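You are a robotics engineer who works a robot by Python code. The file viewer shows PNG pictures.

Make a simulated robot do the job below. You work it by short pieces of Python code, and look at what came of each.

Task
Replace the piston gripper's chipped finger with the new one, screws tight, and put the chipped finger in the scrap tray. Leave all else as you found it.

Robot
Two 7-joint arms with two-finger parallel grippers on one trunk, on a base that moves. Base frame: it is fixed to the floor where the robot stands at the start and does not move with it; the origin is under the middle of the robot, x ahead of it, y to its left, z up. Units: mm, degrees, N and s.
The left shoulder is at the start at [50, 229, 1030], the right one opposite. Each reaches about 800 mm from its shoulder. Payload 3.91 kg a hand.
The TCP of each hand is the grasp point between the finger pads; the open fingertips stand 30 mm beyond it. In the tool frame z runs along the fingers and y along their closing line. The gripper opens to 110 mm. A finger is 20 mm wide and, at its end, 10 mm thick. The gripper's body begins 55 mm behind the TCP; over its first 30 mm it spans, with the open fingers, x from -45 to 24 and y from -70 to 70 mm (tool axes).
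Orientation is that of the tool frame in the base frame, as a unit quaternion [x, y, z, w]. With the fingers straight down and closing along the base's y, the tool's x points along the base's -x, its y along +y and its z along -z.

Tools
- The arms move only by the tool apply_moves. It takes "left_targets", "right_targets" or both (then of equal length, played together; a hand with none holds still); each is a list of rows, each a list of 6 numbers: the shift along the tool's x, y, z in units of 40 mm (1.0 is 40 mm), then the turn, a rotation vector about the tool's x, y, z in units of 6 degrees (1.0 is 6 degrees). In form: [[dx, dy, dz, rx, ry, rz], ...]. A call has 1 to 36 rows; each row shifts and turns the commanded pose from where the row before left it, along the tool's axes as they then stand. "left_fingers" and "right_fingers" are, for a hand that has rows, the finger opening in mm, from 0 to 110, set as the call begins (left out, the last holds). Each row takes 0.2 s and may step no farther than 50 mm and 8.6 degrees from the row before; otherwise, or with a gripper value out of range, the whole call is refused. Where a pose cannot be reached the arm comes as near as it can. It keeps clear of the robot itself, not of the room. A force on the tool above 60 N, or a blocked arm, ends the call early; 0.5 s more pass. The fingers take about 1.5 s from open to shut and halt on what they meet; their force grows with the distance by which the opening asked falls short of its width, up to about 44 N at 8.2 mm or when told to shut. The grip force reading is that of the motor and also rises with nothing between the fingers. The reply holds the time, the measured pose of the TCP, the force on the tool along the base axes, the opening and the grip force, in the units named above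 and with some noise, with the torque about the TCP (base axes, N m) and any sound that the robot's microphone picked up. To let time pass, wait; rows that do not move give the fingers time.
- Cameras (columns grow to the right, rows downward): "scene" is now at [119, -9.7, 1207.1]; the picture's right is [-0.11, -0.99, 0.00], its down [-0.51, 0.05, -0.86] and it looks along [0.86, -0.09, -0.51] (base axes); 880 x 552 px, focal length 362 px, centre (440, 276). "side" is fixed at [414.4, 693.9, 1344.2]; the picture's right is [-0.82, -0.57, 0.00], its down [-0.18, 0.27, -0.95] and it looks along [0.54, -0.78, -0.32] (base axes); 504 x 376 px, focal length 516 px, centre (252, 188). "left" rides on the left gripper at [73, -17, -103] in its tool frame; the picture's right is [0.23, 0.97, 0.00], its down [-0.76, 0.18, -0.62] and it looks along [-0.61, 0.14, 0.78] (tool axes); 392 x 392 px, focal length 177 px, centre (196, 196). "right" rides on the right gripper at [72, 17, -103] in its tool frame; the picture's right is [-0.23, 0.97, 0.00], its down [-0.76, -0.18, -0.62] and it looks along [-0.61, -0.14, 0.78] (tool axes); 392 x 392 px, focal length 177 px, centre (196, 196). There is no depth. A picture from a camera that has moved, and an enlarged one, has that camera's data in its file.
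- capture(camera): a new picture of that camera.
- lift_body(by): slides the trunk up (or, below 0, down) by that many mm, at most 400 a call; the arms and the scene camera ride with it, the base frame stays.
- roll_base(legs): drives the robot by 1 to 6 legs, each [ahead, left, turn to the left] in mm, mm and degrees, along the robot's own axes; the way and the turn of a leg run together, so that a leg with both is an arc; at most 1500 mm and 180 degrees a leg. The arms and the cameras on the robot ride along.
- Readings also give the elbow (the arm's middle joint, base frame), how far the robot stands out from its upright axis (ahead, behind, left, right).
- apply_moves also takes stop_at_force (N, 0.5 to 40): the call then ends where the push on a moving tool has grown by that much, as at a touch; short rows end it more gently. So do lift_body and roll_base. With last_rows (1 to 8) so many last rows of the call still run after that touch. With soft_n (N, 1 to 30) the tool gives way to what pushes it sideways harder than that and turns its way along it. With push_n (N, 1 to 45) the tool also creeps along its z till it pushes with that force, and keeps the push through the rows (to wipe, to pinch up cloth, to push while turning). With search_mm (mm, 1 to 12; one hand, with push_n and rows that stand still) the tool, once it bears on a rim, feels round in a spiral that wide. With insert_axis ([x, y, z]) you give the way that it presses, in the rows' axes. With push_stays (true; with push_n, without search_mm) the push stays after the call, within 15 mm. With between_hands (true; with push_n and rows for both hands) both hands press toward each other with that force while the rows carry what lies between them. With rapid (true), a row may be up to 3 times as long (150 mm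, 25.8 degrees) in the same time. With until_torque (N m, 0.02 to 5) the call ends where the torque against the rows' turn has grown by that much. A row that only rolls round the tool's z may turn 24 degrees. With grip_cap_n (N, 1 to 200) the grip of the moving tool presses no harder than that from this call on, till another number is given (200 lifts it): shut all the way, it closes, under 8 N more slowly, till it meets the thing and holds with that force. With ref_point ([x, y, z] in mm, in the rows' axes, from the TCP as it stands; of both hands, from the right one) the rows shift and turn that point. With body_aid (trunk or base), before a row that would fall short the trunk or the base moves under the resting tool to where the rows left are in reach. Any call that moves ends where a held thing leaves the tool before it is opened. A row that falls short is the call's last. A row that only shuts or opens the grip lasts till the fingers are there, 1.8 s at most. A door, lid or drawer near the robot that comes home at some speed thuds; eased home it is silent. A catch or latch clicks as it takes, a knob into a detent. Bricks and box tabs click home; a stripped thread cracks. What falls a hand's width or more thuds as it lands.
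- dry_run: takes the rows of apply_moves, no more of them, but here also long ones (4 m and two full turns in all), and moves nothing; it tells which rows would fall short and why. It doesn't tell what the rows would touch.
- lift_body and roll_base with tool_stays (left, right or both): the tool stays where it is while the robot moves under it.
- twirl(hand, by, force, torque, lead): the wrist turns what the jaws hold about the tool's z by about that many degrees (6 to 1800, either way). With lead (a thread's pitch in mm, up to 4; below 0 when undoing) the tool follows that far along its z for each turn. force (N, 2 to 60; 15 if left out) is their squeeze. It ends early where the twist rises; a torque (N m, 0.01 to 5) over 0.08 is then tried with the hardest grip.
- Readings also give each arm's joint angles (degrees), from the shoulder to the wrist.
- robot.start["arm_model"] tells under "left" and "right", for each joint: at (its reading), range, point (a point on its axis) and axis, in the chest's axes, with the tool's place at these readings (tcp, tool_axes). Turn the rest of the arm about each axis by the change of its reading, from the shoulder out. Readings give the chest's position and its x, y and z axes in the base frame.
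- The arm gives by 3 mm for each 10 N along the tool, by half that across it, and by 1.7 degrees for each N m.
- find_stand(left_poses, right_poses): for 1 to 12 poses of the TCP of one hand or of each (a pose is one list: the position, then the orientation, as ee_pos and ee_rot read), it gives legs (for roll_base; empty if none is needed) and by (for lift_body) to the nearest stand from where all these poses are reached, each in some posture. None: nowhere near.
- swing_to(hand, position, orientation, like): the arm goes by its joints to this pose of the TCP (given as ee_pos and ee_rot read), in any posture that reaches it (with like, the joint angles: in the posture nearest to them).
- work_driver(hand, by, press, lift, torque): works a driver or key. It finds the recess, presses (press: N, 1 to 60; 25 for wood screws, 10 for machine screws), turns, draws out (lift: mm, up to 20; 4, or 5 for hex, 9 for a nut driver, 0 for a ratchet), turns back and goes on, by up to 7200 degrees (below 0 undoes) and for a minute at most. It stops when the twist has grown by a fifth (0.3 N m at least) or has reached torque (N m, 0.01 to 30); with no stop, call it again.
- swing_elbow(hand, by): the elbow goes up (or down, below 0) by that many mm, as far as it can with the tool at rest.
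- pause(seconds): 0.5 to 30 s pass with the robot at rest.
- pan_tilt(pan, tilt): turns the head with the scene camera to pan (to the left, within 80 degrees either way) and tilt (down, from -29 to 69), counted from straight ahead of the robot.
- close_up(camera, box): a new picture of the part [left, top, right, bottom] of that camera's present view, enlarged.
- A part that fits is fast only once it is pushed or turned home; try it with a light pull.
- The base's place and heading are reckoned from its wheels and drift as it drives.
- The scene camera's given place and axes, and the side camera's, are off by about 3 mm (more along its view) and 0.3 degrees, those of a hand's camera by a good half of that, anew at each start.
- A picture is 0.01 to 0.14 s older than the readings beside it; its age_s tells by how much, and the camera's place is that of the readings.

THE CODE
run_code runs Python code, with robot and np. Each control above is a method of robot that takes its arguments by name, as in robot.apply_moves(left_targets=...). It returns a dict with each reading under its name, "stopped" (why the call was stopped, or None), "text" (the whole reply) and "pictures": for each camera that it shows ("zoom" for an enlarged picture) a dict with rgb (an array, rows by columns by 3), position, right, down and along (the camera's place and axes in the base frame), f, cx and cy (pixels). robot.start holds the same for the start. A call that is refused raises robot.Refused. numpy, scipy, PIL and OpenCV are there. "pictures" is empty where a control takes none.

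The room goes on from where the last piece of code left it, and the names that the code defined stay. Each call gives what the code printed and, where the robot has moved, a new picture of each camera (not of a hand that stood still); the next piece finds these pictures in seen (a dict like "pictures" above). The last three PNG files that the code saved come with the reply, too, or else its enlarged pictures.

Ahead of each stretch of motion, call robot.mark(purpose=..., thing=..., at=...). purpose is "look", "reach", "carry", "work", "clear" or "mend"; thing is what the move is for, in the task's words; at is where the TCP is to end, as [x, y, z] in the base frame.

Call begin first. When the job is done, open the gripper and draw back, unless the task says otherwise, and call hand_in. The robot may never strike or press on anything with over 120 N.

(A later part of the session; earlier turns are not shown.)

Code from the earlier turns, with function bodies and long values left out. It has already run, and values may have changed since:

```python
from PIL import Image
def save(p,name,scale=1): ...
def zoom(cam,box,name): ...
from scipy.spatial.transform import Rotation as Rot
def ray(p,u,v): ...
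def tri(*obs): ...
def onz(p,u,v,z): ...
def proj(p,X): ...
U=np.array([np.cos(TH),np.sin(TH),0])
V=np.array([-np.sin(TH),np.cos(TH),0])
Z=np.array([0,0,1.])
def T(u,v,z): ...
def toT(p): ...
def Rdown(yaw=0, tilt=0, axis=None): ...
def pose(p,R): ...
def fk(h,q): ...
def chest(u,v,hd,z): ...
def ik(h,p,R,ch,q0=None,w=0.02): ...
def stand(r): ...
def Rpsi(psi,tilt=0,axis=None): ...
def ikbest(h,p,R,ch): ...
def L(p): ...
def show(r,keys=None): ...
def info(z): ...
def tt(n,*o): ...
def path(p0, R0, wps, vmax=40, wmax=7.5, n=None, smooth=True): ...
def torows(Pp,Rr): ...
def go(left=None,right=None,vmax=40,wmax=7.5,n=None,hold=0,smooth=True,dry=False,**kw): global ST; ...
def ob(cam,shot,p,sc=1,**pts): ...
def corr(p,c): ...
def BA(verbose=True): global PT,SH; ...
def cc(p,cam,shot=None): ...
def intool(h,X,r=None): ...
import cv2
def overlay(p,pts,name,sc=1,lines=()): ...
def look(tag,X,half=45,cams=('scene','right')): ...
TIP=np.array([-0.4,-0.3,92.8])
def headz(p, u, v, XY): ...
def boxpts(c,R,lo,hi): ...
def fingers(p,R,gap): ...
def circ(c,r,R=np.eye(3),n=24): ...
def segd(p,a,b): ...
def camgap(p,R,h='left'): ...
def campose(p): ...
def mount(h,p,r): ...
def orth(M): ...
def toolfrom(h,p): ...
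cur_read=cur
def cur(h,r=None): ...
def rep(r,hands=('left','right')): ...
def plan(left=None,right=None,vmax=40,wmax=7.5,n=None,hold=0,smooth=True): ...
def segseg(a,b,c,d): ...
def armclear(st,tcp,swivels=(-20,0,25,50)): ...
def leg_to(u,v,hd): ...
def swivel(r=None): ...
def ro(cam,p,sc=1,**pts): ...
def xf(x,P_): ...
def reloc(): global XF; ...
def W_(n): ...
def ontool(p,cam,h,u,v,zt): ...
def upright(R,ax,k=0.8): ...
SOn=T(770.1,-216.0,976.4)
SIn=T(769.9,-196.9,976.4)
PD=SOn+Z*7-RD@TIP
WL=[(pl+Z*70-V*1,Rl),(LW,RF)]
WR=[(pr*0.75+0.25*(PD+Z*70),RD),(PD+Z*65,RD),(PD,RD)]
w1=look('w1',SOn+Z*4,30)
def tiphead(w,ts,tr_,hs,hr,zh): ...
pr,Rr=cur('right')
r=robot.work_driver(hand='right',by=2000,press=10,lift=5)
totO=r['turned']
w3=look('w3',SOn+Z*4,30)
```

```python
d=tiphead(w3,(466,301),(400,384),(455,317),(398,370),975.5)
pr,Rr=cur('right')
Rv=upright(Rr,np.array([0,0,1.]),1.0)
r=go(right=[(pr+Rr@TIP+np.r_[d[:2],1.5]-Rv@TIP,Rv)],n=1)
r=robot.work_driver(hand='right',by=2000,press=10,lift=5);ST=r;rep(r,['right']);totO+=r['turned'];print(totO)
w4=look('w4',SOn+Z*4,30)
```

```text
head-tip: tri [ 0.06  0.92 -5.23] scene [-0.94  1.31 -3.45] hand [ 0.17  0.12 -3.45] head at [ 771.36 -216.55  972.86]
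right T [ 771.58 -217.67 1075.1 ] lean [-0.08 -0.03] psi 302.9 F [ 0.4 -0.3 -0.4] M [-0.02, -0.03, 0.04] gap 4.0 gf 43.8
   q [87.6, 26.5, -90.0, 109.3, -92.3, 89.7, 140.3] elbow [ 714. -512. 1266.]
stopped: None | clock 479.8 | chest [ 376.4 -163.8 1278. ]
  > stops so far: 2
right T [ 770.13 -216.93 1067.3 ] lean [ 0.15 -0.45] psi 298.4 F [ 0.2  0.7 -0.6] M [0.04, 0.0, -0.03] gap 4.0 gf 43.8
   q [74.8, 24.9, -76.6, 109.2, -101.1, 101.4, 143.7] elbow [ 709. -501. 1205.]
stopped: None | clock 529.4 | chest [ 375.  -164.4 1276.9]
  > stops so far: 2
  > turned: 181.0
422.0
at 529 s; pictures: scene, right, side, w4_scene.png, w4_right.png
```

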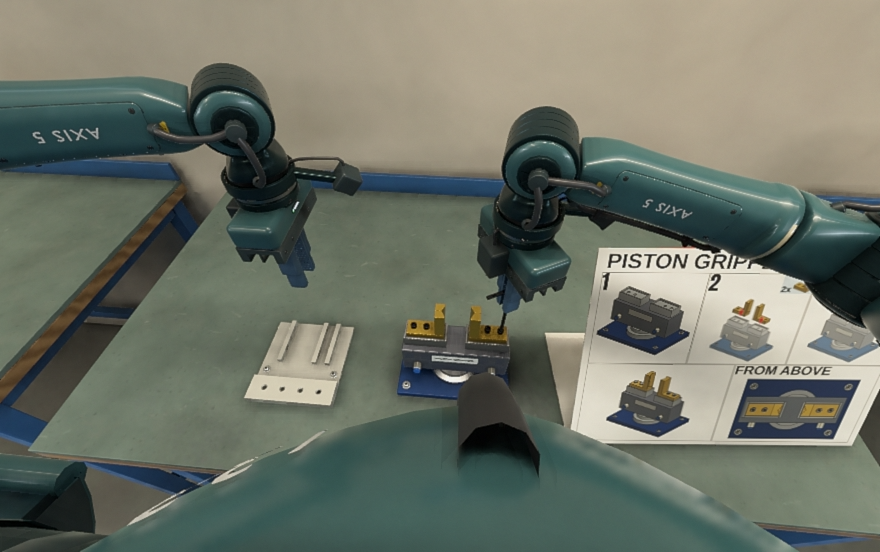

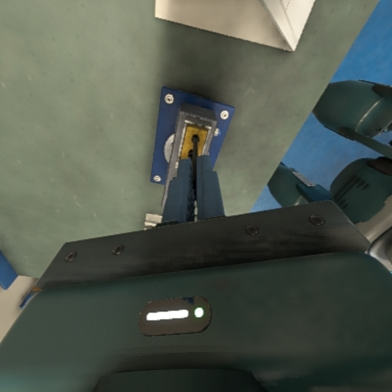

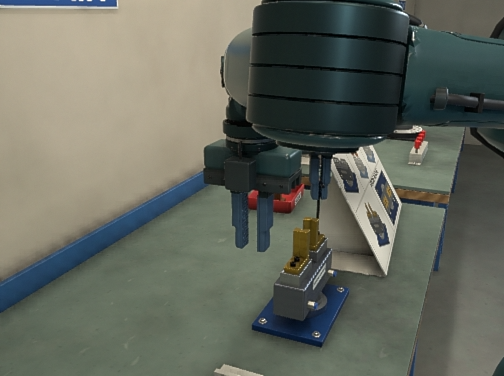

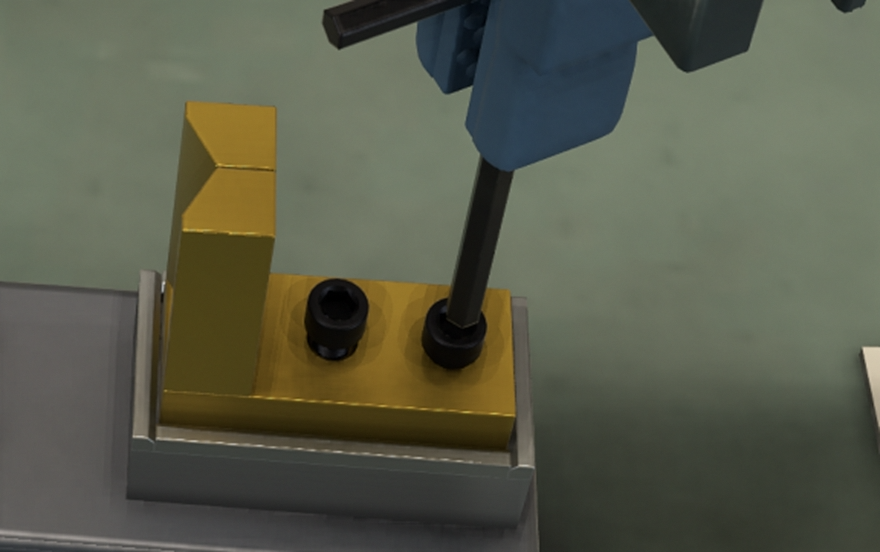

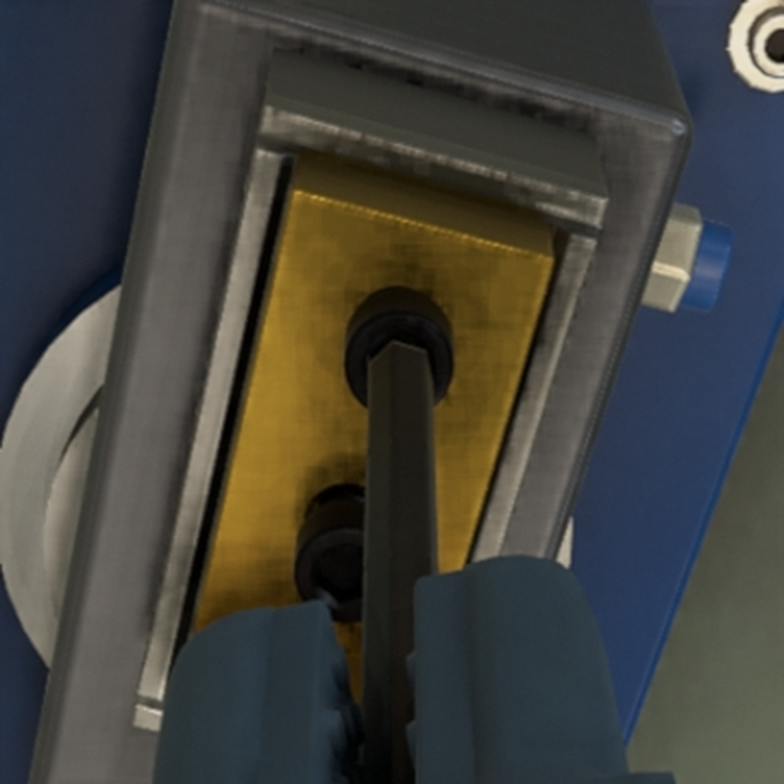

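```python
a=cc(w4['scene'],'scene');zi=headz(a,338,306,SIn);zo=headz(a,455,326,SOn);print(zi,zo,'drop',zi[0]-zo[0])
d=tiphead(w4,(462,316),(401,371),(455,326),(399,363),973.3)
pr,Rr=cur('right');Rv=upright(Rr,np.array([0,0,1.]),1.0)
r=go(right=[(pr+Rr@TIP+np.r_[d[:2],3.5]-Rv@TIP,Rv)],n=1)
r=robot.work_driver(hand='right',by=1200,press=10,lift=5);ST=r;rep(r,['right']);totO+=r['turned'];print(totO)
w5=look('w5',SOn+Z*4,30)
```

```text
(np.float64(976.8180538229742), np.float64(0.3441887763101413)) (np.float64(973.4037428822844), np.float64(0.11096718408416148)) drop 3.414310940689802
head-tip: tri [ 0.08  0.62 -3.3 ] scene [-1.2   0.97 -1.2 ] hand [ 0.24 -0.2  -1.2 ] head at [ 771.19 -216.59  971.36]
right T [ 769.41 -217.35 1072.61] lean [0.02 0.1 ] psi 298.3 F [0.5 0.  0.3] M [0.0, -0.03, 0.03] gap 4.0 gf 43.6
   q [75.0, 25.3, -76.1, 109.5, -100.6, 101.3, 143.6] elbow [ 706. -505. 1209.]
stopped: None | clock 529.9 | chest [ 374.9 -164.6 1276.9]
  > stops so far: 2
right T [ 770.13 -218.31 1069.67] lean [ 0.08 -0.16] psi 301.3 F [ 0.8 -0.7  0. ] M [-0.02, -0.01, 0.01] gap 4.0 gf 43.5
   q [70.7, 24.3, -71.9, 109.5, -103.9, 105.0, 139.8] elbow [ 706. -501. 1188.]
stopped: None | clock 591.8 | chest [ 375.8 -163.5 1278. ]
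  > stops so far: 2
  > turned: 311.0
733.0
at 592 s; pictures: scene, side, w5_scene.png, w5_right.png
```

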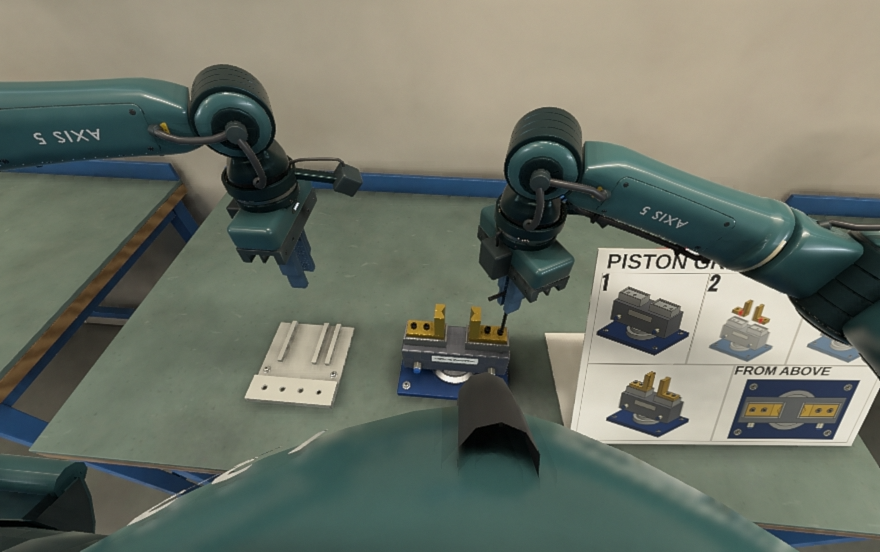

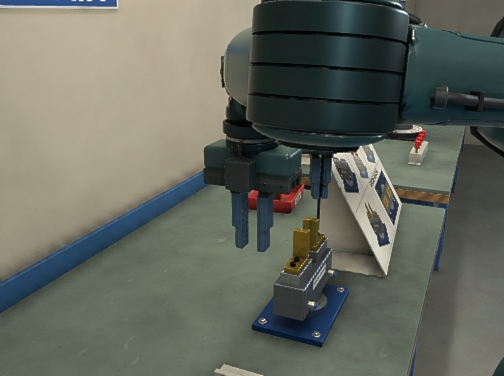

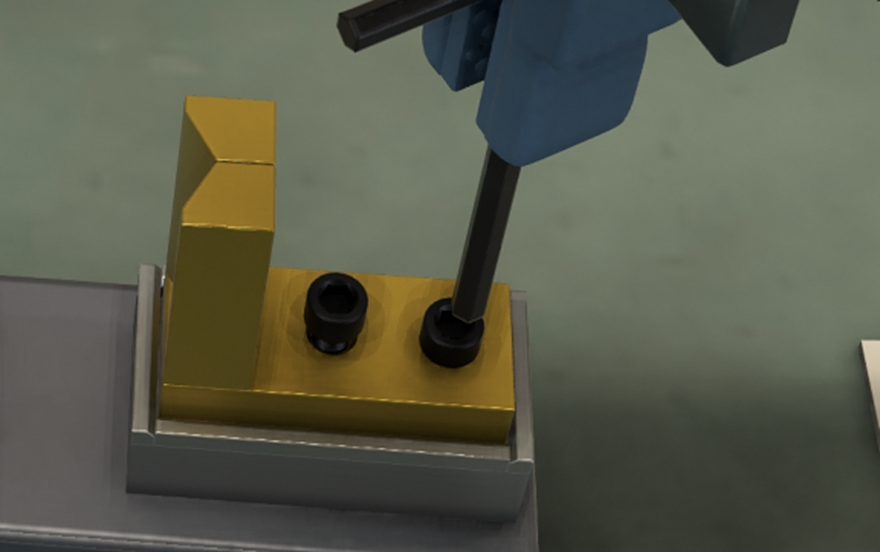

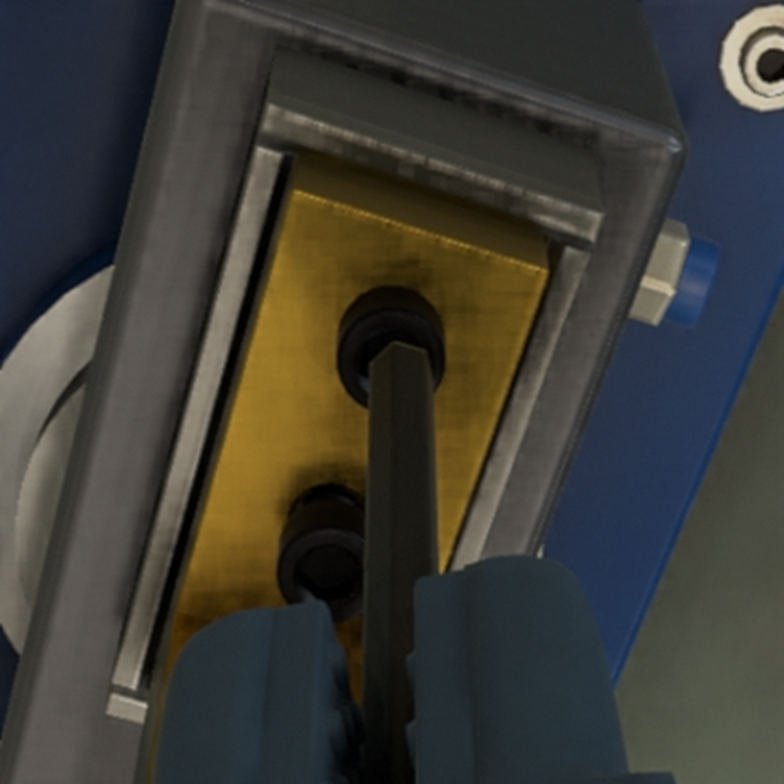

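```python
a=cc(w5['scene'],'scene');zi=headz(a,337,300,SIn);zo=headz(a,452,325,SOn);print(zi,zo,'drop',zi[0]-zo[0])
d=tiphead(w5,(468,311),(402,371),(452,325),(390,361),972.0)
pr,Rr=cur('right');tipw=pr+Rr@TIP+np.r_[d[:2],1.0]
def roll_rows(p0,R0,p1,R1,ang,n):
    # roll by ang about the tool z (may exceed 180), small shift spread over the rows
    Pp=np.array([p0+(p1-p0)*t for t in np.linspace(0,1,n+1)])
    Rend=R0@Rot.from_rotvec([0,0,np.radians(ang)]).as_matrix();fix=Rot.from_matrix(R1@Rend.T).as_rotvec()
    Rr_=np.array([Rot.from_rotvec(fix*t).as_matrix()@R0@Rot.from_rotvec([0,0,np.radians(ang*t)]).as_matrix() for t in np.linspace(0,1,n+1)])
    return torows(Pp,Rr_)
R1=Rpsi(160);ang=-(160-(301.3-360))
pre=[[float(x) for x in np.r_[Rr.T@(tipw-R1@TIP-pr)/40,0,0,0]]]
rows=pre+[[0,0,0,0,0,ang/10/6]]*10
r=robot.apply_moves(right_targets=rows);ST=r;rep(r,['right'])
w6=look('w6',SOn+Z*0,30)
```

```text
(np.float64(976.8472556525669), np.float64(0.24572834227945226)) (np.float64(971.8667493016486), np.float64(0.08709164035634293)) drop 4.98050635091829
head-tip: tri [ 0.7   1.68 -5.76] scene [ 0.25  1.9  -4.87] hand [ 0.72  1.23 -4.87] head at [ 771.31 -216.21  969.93]
right T [ 769.3  -215.79 1070.61] lean [ 0.06 -0.06] psi 159.9 F [-0.3 -0.3  0.7] M [0.02, -0.02, -0.02] gap 4.0 gf 44.5
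   q [82.4, 26.1, -84.8, 109.3, -96.0, 94.0, -76.8] elbow [ 714. -510. 1241.]
stopped: None | clock 594.3 | chest [ 375.9 -163.5 1278.3]
  > stops so far: 2
at 594 s; pictures: scene, right, side, w6_scene.png, w6_right.png
```

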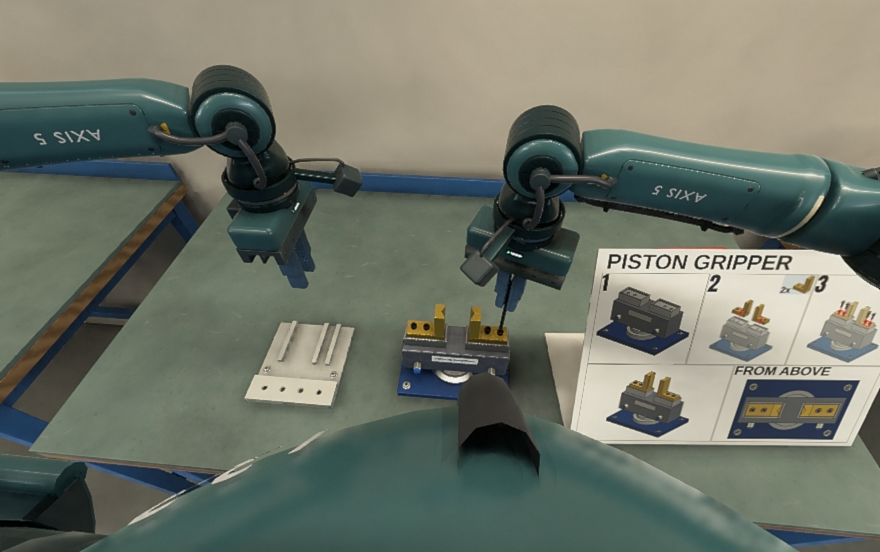

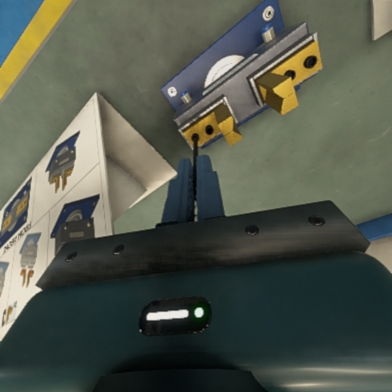

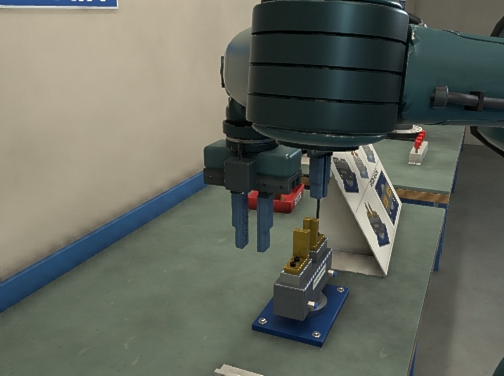

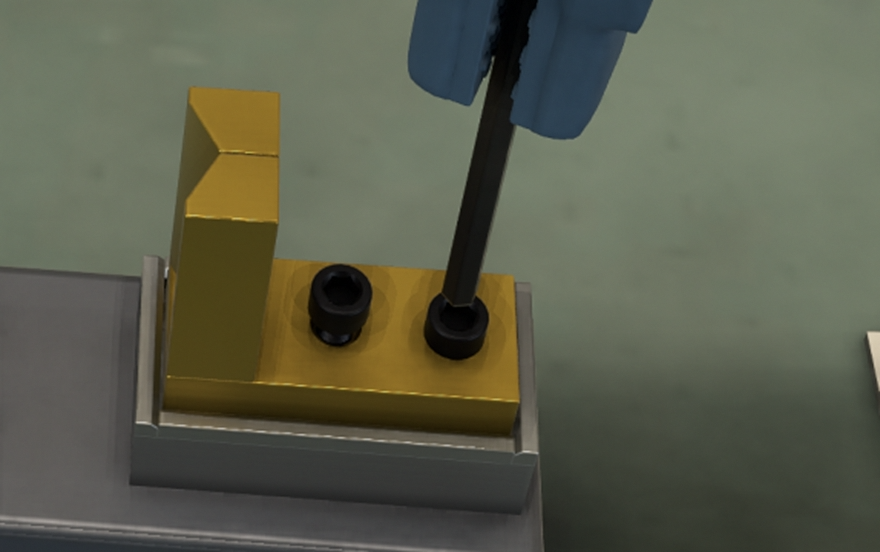

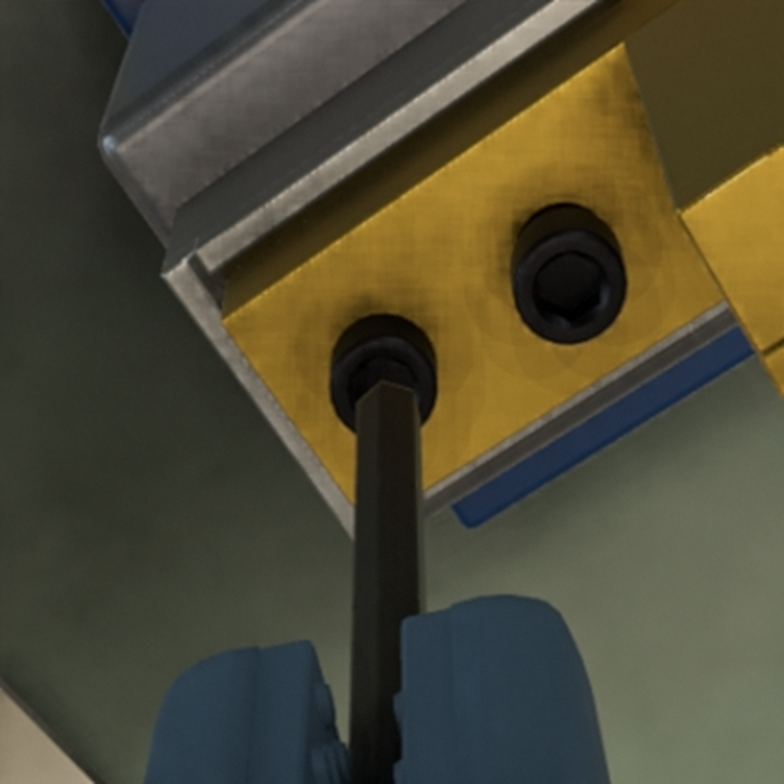

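```python
d=tiphead(w6,(459,294),(388,410),(457,317),(383,389),971.9)
r=robot.work_driver(hand='right',by=600,press=10,lift=5);ST=r;rep(r,['right']);totO+=r['turned'];print(totO)
w7=look('w7',SOn+Z*0,30)
```

```text
head-tip: tri [ 0.56 -0.78 -7.47] scene [-0.53 -0.42 -5.91] hand [ 0.06 -0.58 -5.91] head at [ 767.88 -215.91  975.67]
right T [ 772.46 -216.85 1060.82] lean [0.09 0.09] psi 322.9 F [-0.4  0.7 -0.6] M [-0.01, -0.02, 0.01] gap 4.6 gf 44.3
   q [71.3, 24.8, -74.3, 109.2, -103.9, 102.3, 118.0] elbow [ 707. -505. 1193.]
stopped: the grip bears no more twist | clock 615.3 | chest [ 375.8 -163.4 1278.1]
  > stops so far: 2
  > turned: 87.0
  > stopped: the grip bears no more twist
820.0
at 615 s; pictures: scene, right, side, w7_scene.png, w7_right.png
```

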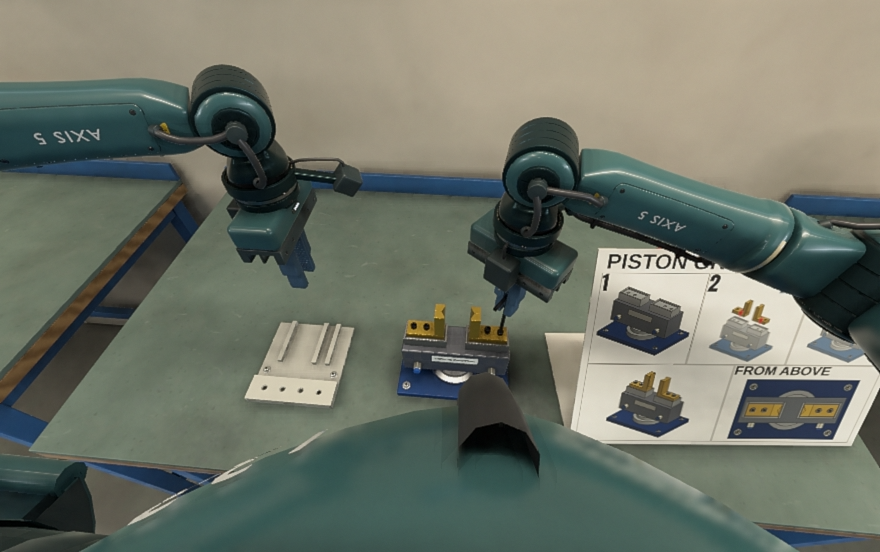

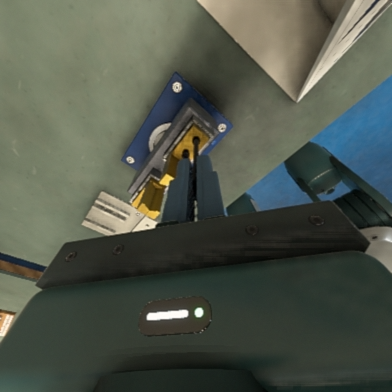

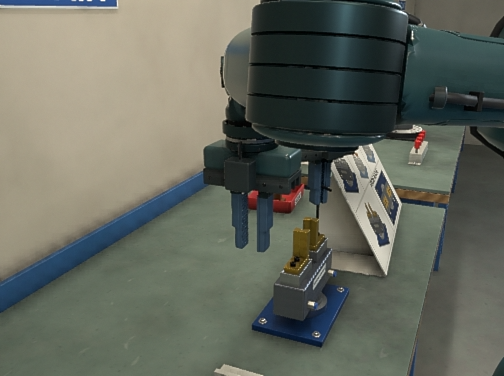

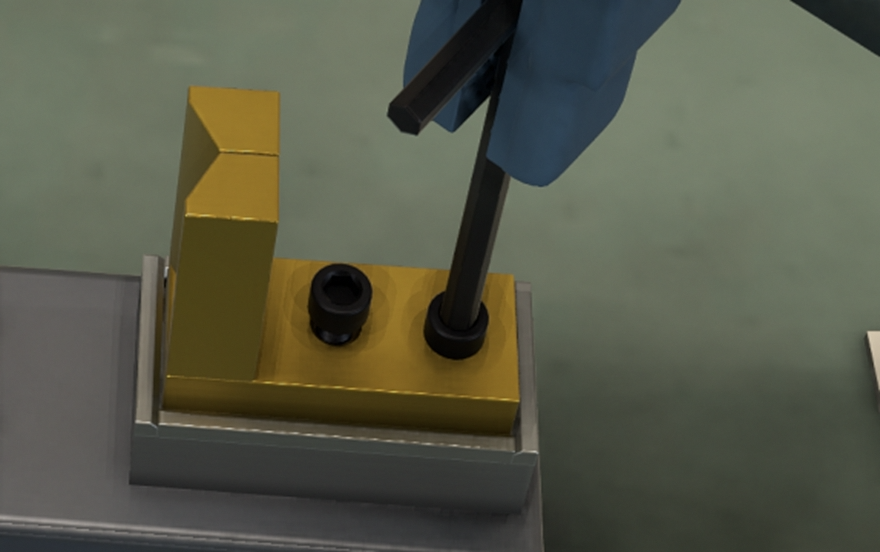

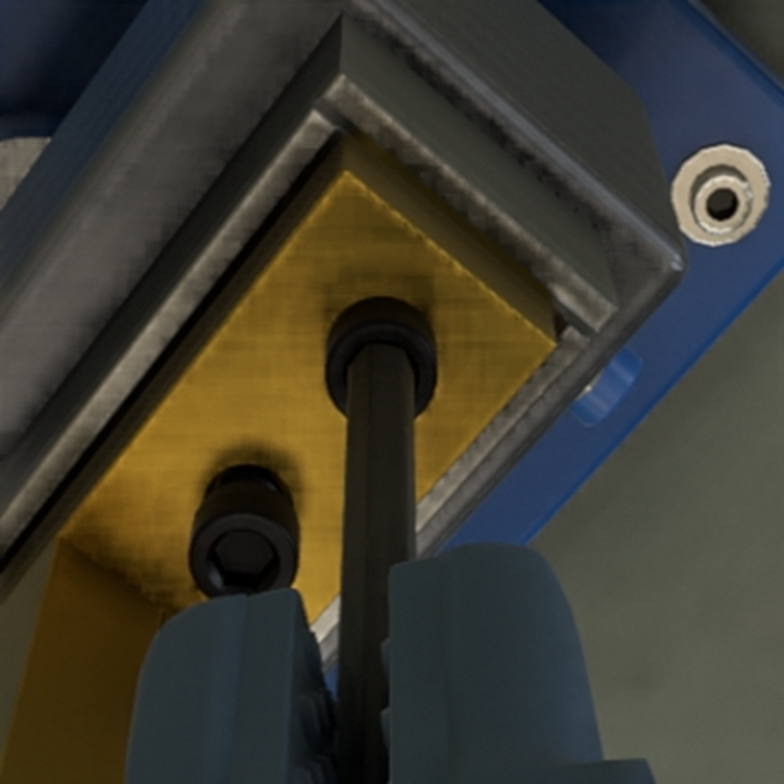

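```python
def twist(step,n,lim=0.9,gaplim=6.0):
    global ST
    tot=0
    for i in range(n):
        r=robot.apply_moves(right_targets=[[0,0,0,0,0,step/6],[0]*6,[0]*6]);ST=r;tot+=step
        p,R=cur_read('right',r)
        print(tot,'psi %.1f'%(np.degrees(np.arctan2(R[:,0]@V,R[:,0]@U))%360),'M',r['right_ft_torque'],'F',r['right_force'],'gap',r['right_finger_gap'],'gf',r['right_grasp_force'],r['stopped'],[l for l in r['text'].split('\n') if 'sound' in l or 'crack' in l or 'heard' in l])
        if abs(r['right_ft_torque'][2])>lim or r['right_finger_gap']>gaplim or r['stopped']: break
    return tot
tw=twist(3,4)
```

```text
3 psi 320.5 M [0.07, 0.11, 0.3] F [-2.2, -0.4, -1.0] gap 4.6 gf 43.7 None []
6 psi 317.2 M [0.02, -0.02, 0.39] F [-0.3, -0.2, 0.2] gap 4.7 gf 43.9 None []
9 psi 314.1 M [0.0, 0.02, 0.33] F [-2.1, -1.1, -0.5] gap 4.7 gf 43.9 None []
12 psi 310.8 M [0.09, -0.02, 0.38] F [-1.1, -0.5, -0.2] gap 4.7 gf 44.1 None []
at 618 s; pictures: scene, right, side
```

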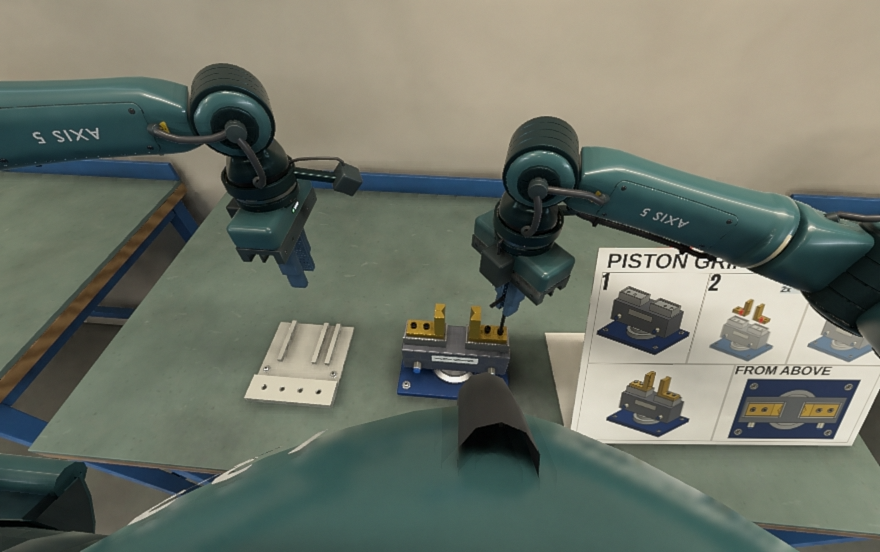

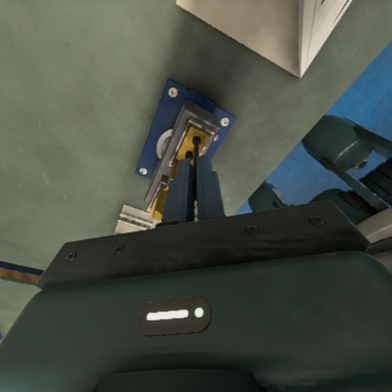

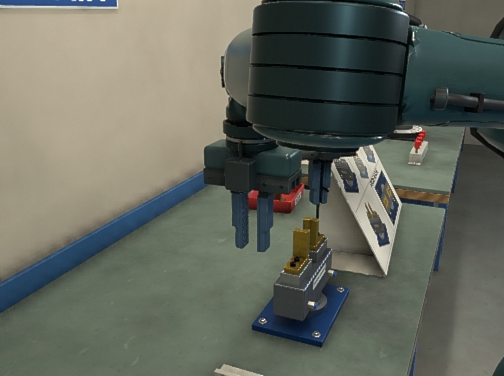

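```python
w8=look('w8',SOn+Z*25,40,('scene',))
tw+=twist(5,6,lim=0.8,gaplim=5.8)
w9=look('w9',SOn+Z*25,40,('scene',))
```

```text
5 psi 305.9 M [0.05, -0.08, 0.36] F [-0.6, 0.5, 0.3] gap 4.7 gf 43.7 None []
10 psi 301.0 M [0.02, -0.06, 0.35] F [-1.2, -1.1, -0.6] gap 4.5 gf 43.9 None []
15 psi 296.2 M [0.01, -0.11, 0.44] F [-0.7, -0.8, 0.4] gap 4.5 gf 43.5 None []
20 psi 291.0 M [0.17, -0.01, 0.44] F [-1.0, -0.3, -0.2] gap 4.5 gf 44.4 None []
25 psi 285.8 M [0.11, -0.18, 0.46] F [-0.9, -0.7, -0.5] gap 4.5 gf 43.7 None []
30 psi 280.6 M [0.14, -0.24, 0.42] F [-0.4, -0.6, -0.4] gap 4.6 gf 43.7 None []
at 623 s; pictures: scene, right, side, w8_scene.png, w9_scene.png
```

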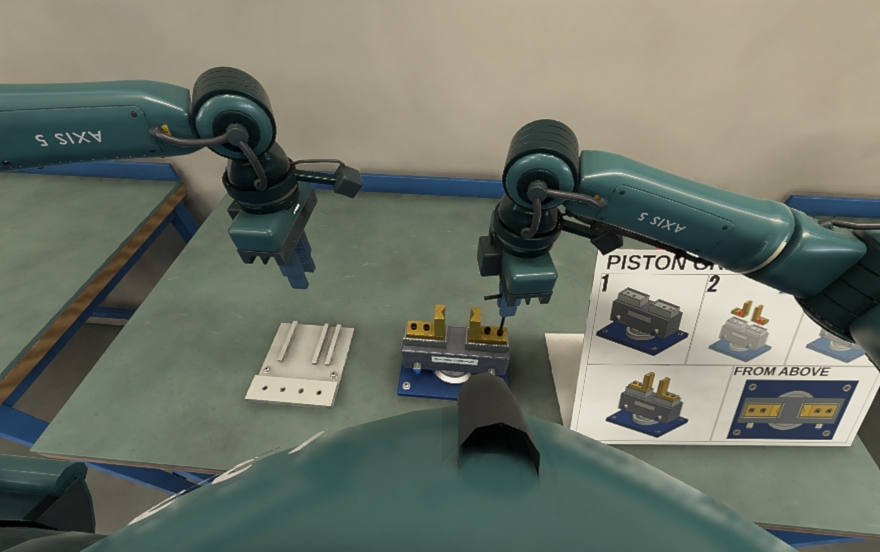

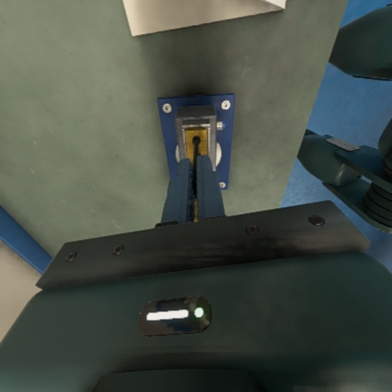

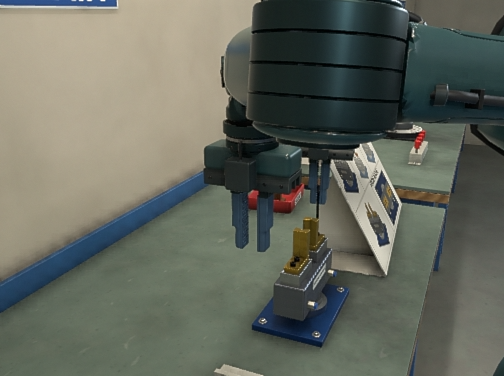

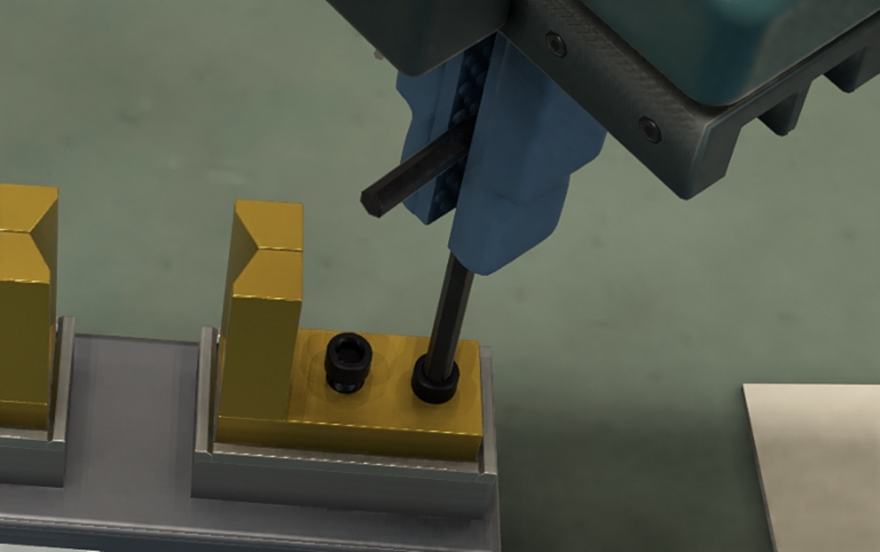

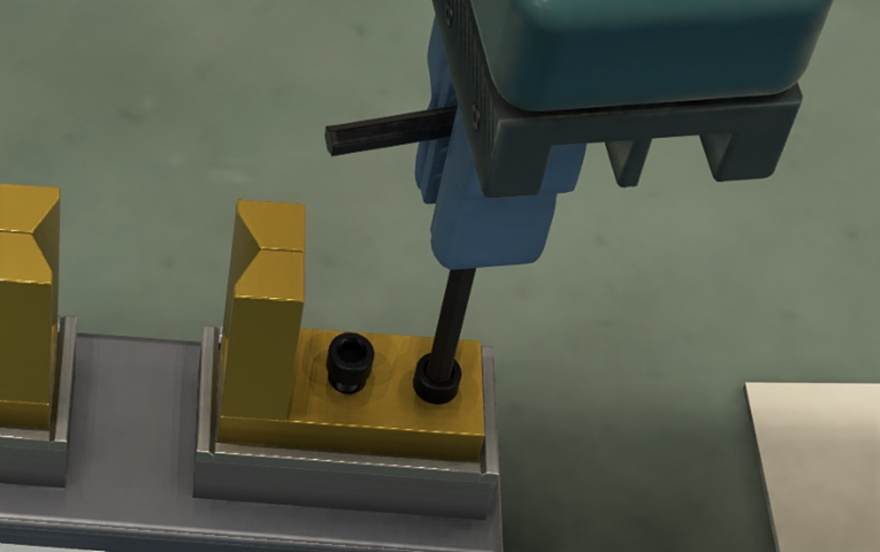

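```python
def crop(p,X,half,sc=6,cam='scene',gamma=0.55):
    u,v=proj(cc(p,cam),X);im=np.asarray(p['rgb']).astype(np.float32)
    M=np.array([[sc,0,half*sc-u*sc],[0,sc,half*sc-v*sc]],np.float32)
    o=cv2.warpAffine(im,M,(2*half*sc,2*half*sc),flags=cv2.INTER_CUBIC)
    return (np.clip(o/255,0,1)**gamma*255).astype(np.uint8)
from scipy.ndimage import map_coordinates
def prof(p,a,b,n=400):
    g=np.asarray(p['rgb']).astype(float).mean(2);t=np.linspace(0,1,n)
    return map_coordinates(g,[a[1]+(b[1]-a[1])*t-.5,a[0]+(b[0]-a[0])*t-.5],order=1)
def shift(p1,p2,box):
    a=cv2.cvtColor(np.asarray(p1['rgb']).astype(np.uint8),cv2.COLOR_RGB2GRAY).astype(np.float32);b=cv2.cvtColor(np.asarray(p2['rgb']).astype(np.uint8),cv2.COLOR_RGB2GRAY).astype(np.float32)
    l,t,r_,bt=box;tm=a[t:bt,l:r_];res=cv2.matchTemplate(b[t-14:bt+14,l-14:r_+14],tm,cv2.TM_CCOEFF_NORMED);_,mx,_,(x,y)=cv2.minMaxLoc(res)
    f=lambda m,c,p_:0.5*(m-p_)/(m-2*c+p_)
    return np.array([x-14+f(*res[y,x-1:x+2]),y-14+f(*res[y-1:y+2,x])]),round(mx,3)
for n,pb in (('w7',w7['scene']),('w5',w5['scene']),('w4',w4['scene'])):
    ref=shift(w6['scene'],pb,(490,380,545,470))[0]
    print(n,'ref',ref,'inner',shift(w6['scene'],pb,(305,260,378,320))[0]-ref,'outer low',shift(w6['scene'],pb,(420,335,495,365))[0]-ref,'outer left',shift(w6['scene'],pb,(418,295,440,335))[0]-ref)
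ims=[crop(x['scene'],SOn-Z*6,40,4) for x in (w5,w6,w7)]
Image.fromarray(np.hstack(ims)).save('o1.png')
```

```text
w7 ref [ 0.01 -0.59] inner [-0.04 -0.07] outer low [0.03 0.39] outer left [-0.14  0.48]
w5 ref [-4.7   8.04] inner [0.6  0.45] outer low [-0.05  0.32] outer left [0.   1.15]
Traceback (most recent call last):
  File "code101", line 17, in <module>
    ref=shift(w6['scene'],pb,(490,380,545,470))[0]
        ~~~~~^^^^^^^^^^^^^^^^^^^^^^^^^^^^^^^^^^
  File "code101", line 15, in shift
    return np.array([x-14+f(*res[y,x-1:x+2]),y-14+f(*res[y-1:y+2,x])]),round(mx,3)
                                                  ~^^^^^^^^^^^^^^^^^
TypeError: shift.<locals>.<lambda>() missing 1 required positional argument: 'p_'
at 623 s; pictures: none, as the robot has not moved
```

```python
robot.mark(purpose='clear',thing='outer screw',at=L(cur('right')[0]+Z*16))
r=robot.apply_moves(right_targets=[[0,0,0,0,0,-2.5/6],[0,0,-3/40,0,0,0],[0,0,-6/40,0,0,0],[0,0,-8/40,0,0,0]]);ST=r;rep(r,['right'])
w10=look('w10',SOn-Z*3,22)
for c in w10:
    im=np.asarray(w10[c]['rgb']).astype(np.float32)/255;o=(np.clip(im*1.6,0,1)**0.55*255).astype(np.uint8)
    Image.fromarray(o).resize((o.shape[1]*(2 if c=='right' else 1),o.shape[0]*(2 if c=='right' else 1)),Image.LANCZOS).save(f'w10_{c}.png')
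```

```text
right T [ 771.73 -218.35 1063.26] lean [-0.24 -0.18] psi 283.3 F [ -0.4  -0.2 -30.9] M [0.0, -0.3, 0.39] gap 5.1 gf 44.8
   q [73.1, 25.1, -75.9, 109.2, -102.4, 101.6, 158.2] elbow [ 705. -505. 1198.]
stopped: None | clock 623.8 | chest [ 378.2 -165.7 1279.1]
  > stops so far: 2
at 624 s; pictures: scene, side, w10_scene.png, w10_right.png
```

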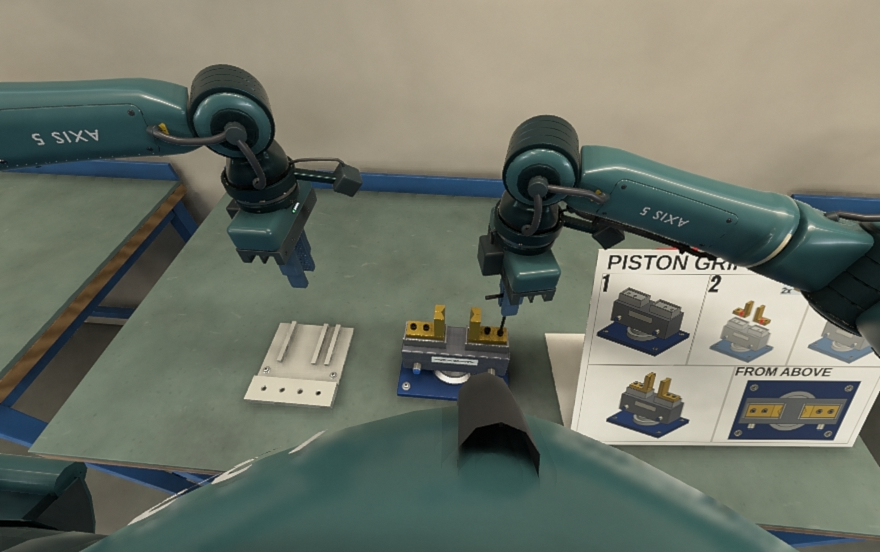

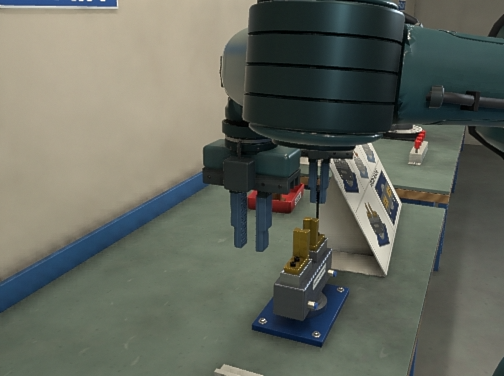

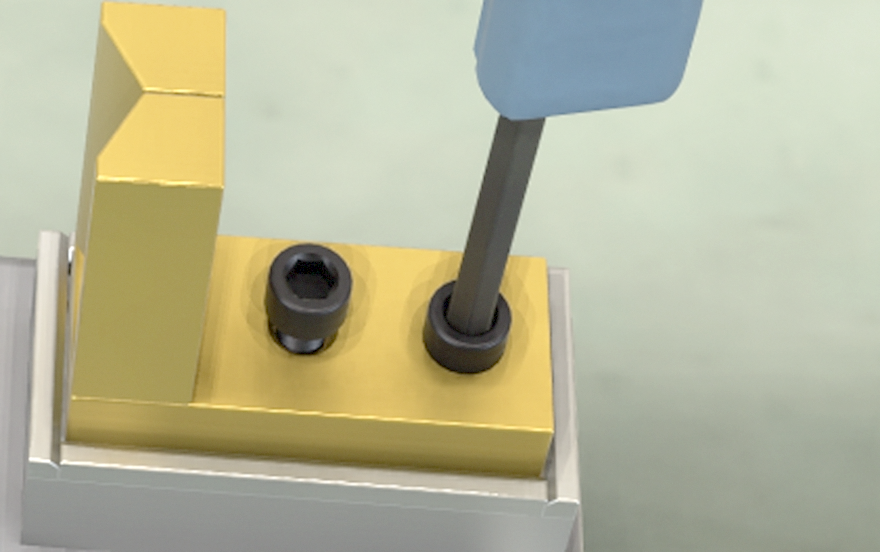

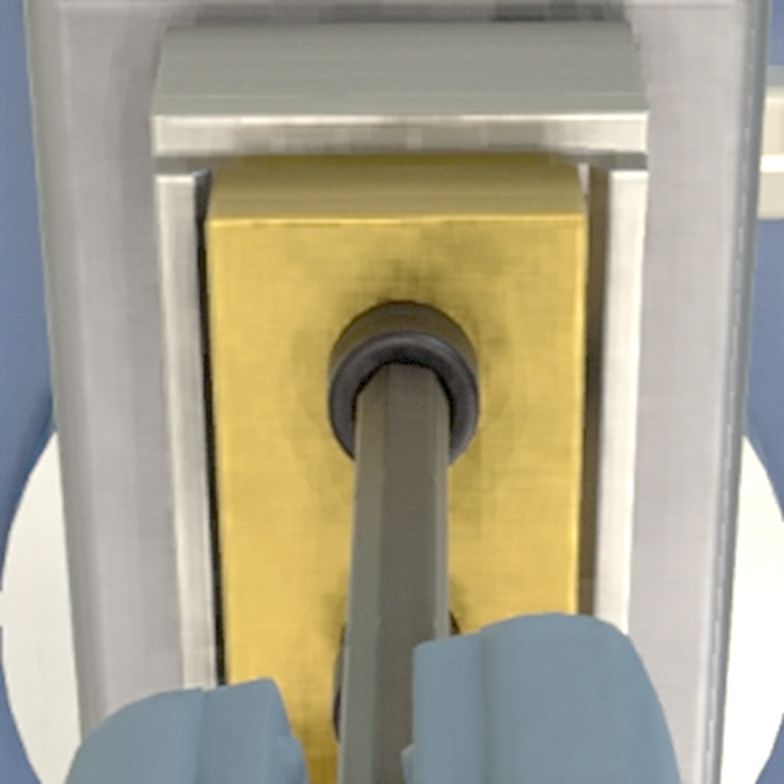

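```python
robot.mark(purpose='mend',thing='hex key',at=L(cur('right')[0]-Z*2))
r=robot.apply_moves(right_targets=[[0,0,7/40,0,0,0],[0,0,6/40,0,0,0],[0]*6,[0]*6]);ST=r;rep(r,['right'])
```

```text
right T [ 772.31 -217.26 1066.32] lean [ 0.27 -0.14] psi 283.1 F [-1.8 -3.4 -2. ] M [-0.28, -0.09, 0.23] gap 4.5 gf 43.8
   q [73.2, 25.0, -75.6, 109.1, -102.6, 101.6, 158.2] elbow [ 705. -505. 1199.]
stopped: None | clock 624.6 | chest [ 376.5 -163.4 1280.7]
  > stops so far: 2
at 625 s; pictures: scene, right, side
```

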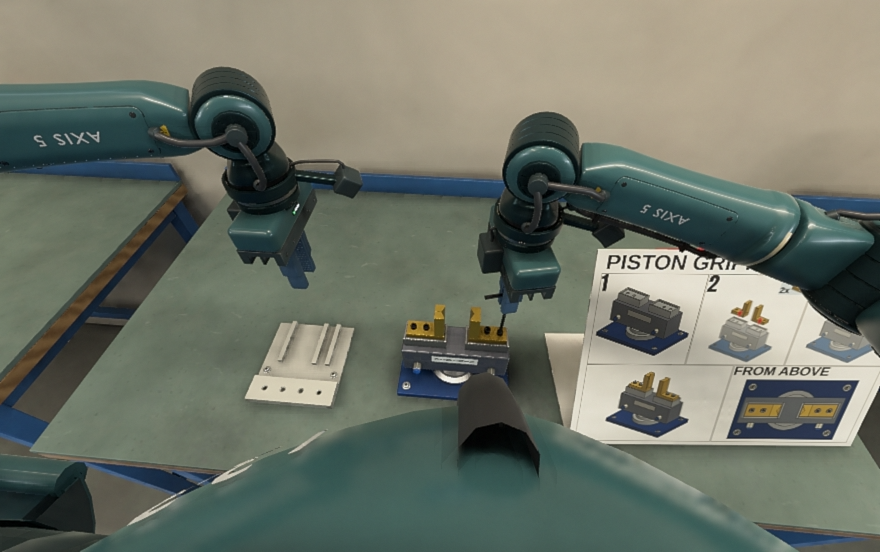

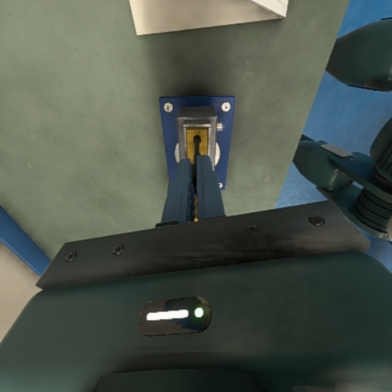

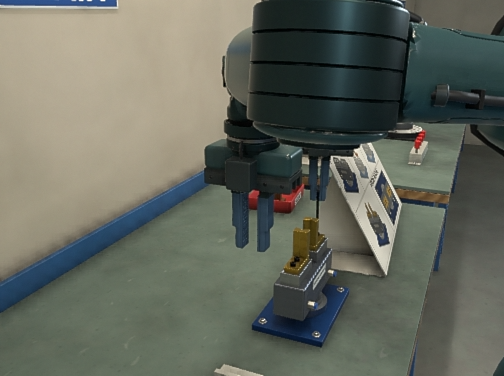

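```python
def bright(w,tag):
    for c in w:
        im=np.asarray(w[c]['rgb']).astype(np.float32)/255;o=(np.clip(im*1.5,0,1)**0.6*255).astype(np.uint8);k=2 if c!='scene' else 1
        Image.fromarray(o).resize((o.shape[1]*k,o.shape[0]*k),Image.LANCZOS).save(f'{tag}_{c}.png')
for i in range(4):
    twist(-2.5,1)
    if ST['right_ft_torque'][2]<0.07: break
w11=look('w11',SOn+Z*20,40);bright(w11,'w11')
```

```text
-2.5 psi 285.2 M [-0.2, 0.04, 0.07] F [-1.2, -2.3, -2.8] gap 4.5 gf 43.5 None []
-2.5 psi 287.9 M [-0.26, 0.05, -0.02] F [-0.1, -1.5, -1.9] gap 4.4 gf 44.1 None []
at 626 s; pictures: scene, right, side, w11_scene.png, w11_right.png
```

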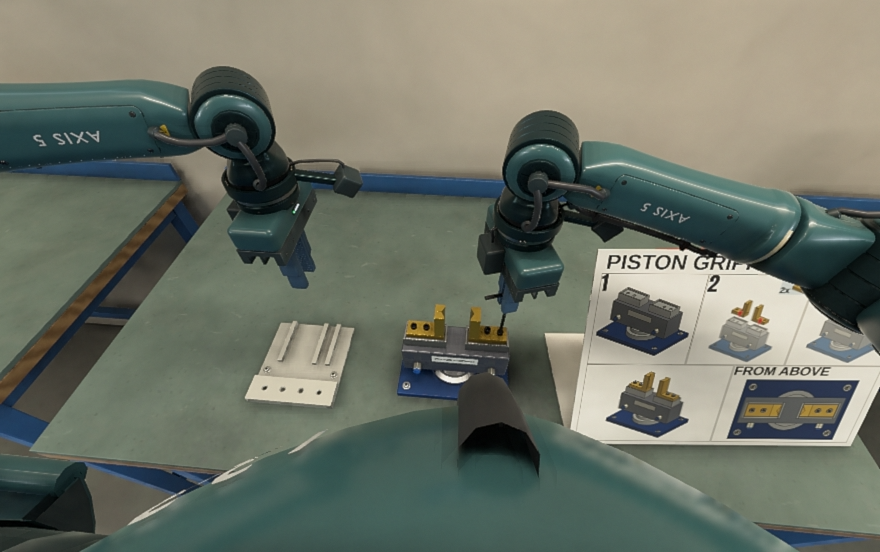

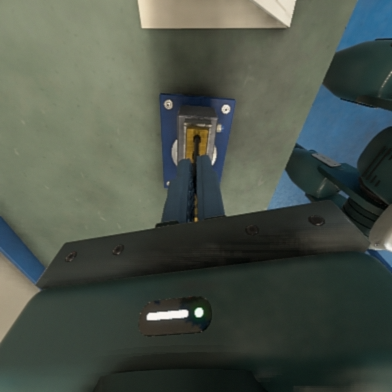

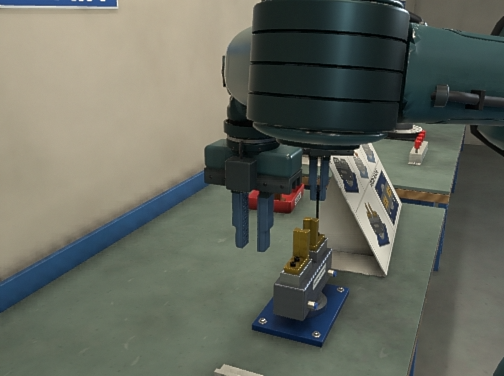

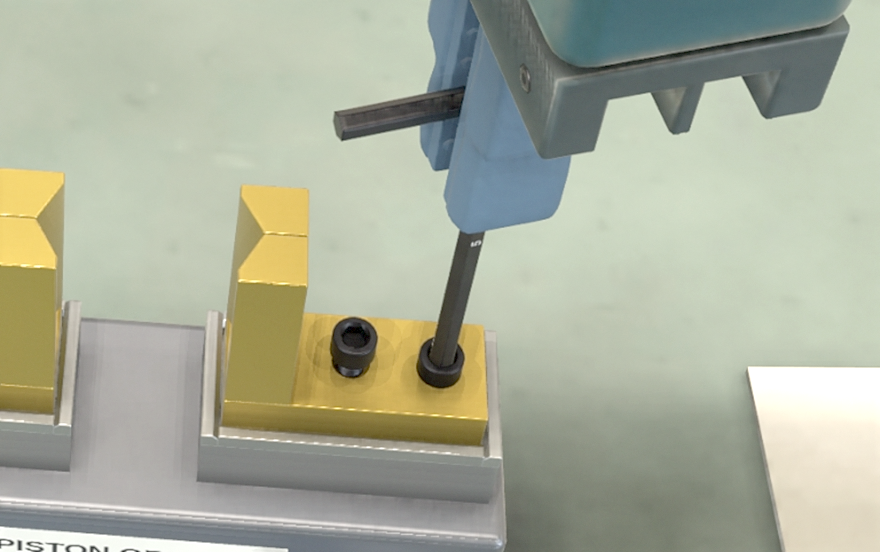

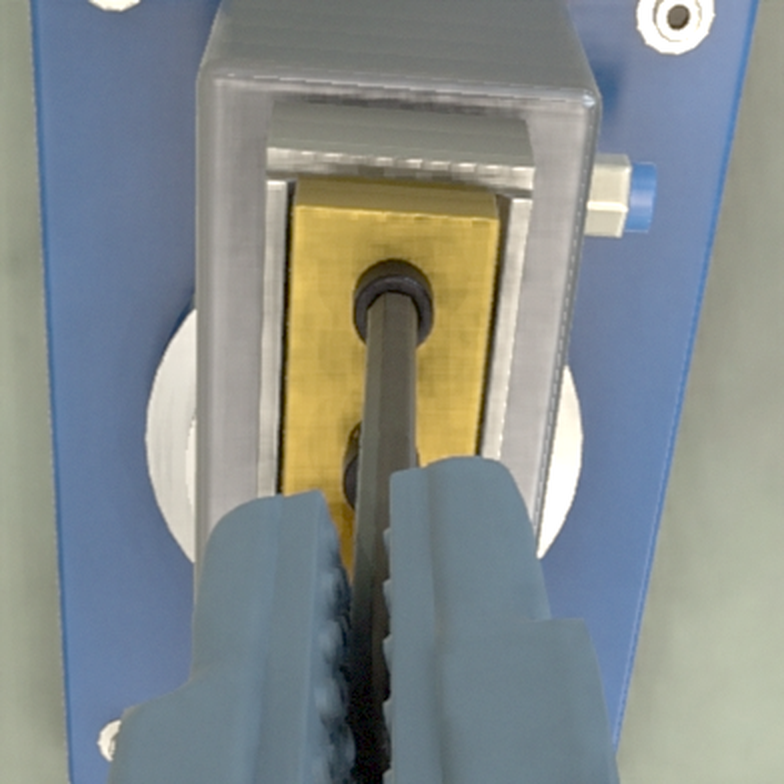

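```python
pr,Rr=cur('right')
sh=Rr.T@np.array([-0.1,-0.6,0])
rows=[[float(sh[0]/40),float(sh[1]/40),-2/40,0,0,0],[0,0,-3/40,0,0,0],[0,0,-4/40,0,0,0],[0,0,-4/40,0,0,0]]
r=robot.apply_moves(right_targets=rows,stop_at_force=8);ST=r;rep(r,['right'])
w12=look('w12',SOn+Z*0,24);bright(w12,'w12')
```

```text
right T [ 771.85 -217.29 1076.37] lean [0.06 0.22] psi 288.4 F [ 0.2 -0.5  0.2] M [-0.01, 0.0, 0.02] gap 4.4 gf 44.2
   q [74.4, 25.1, -74.9, 109.4, -100.9, 102.1, 153.3] elbow [ 708. -502. 1206.]
stopped: None | clock 627.4 | chest [ 376.5 -163.  1280.5]
  > stops so far: 2
at 627 s; pictures: scene, right, side, w12_scene.png, w12_right.png
```

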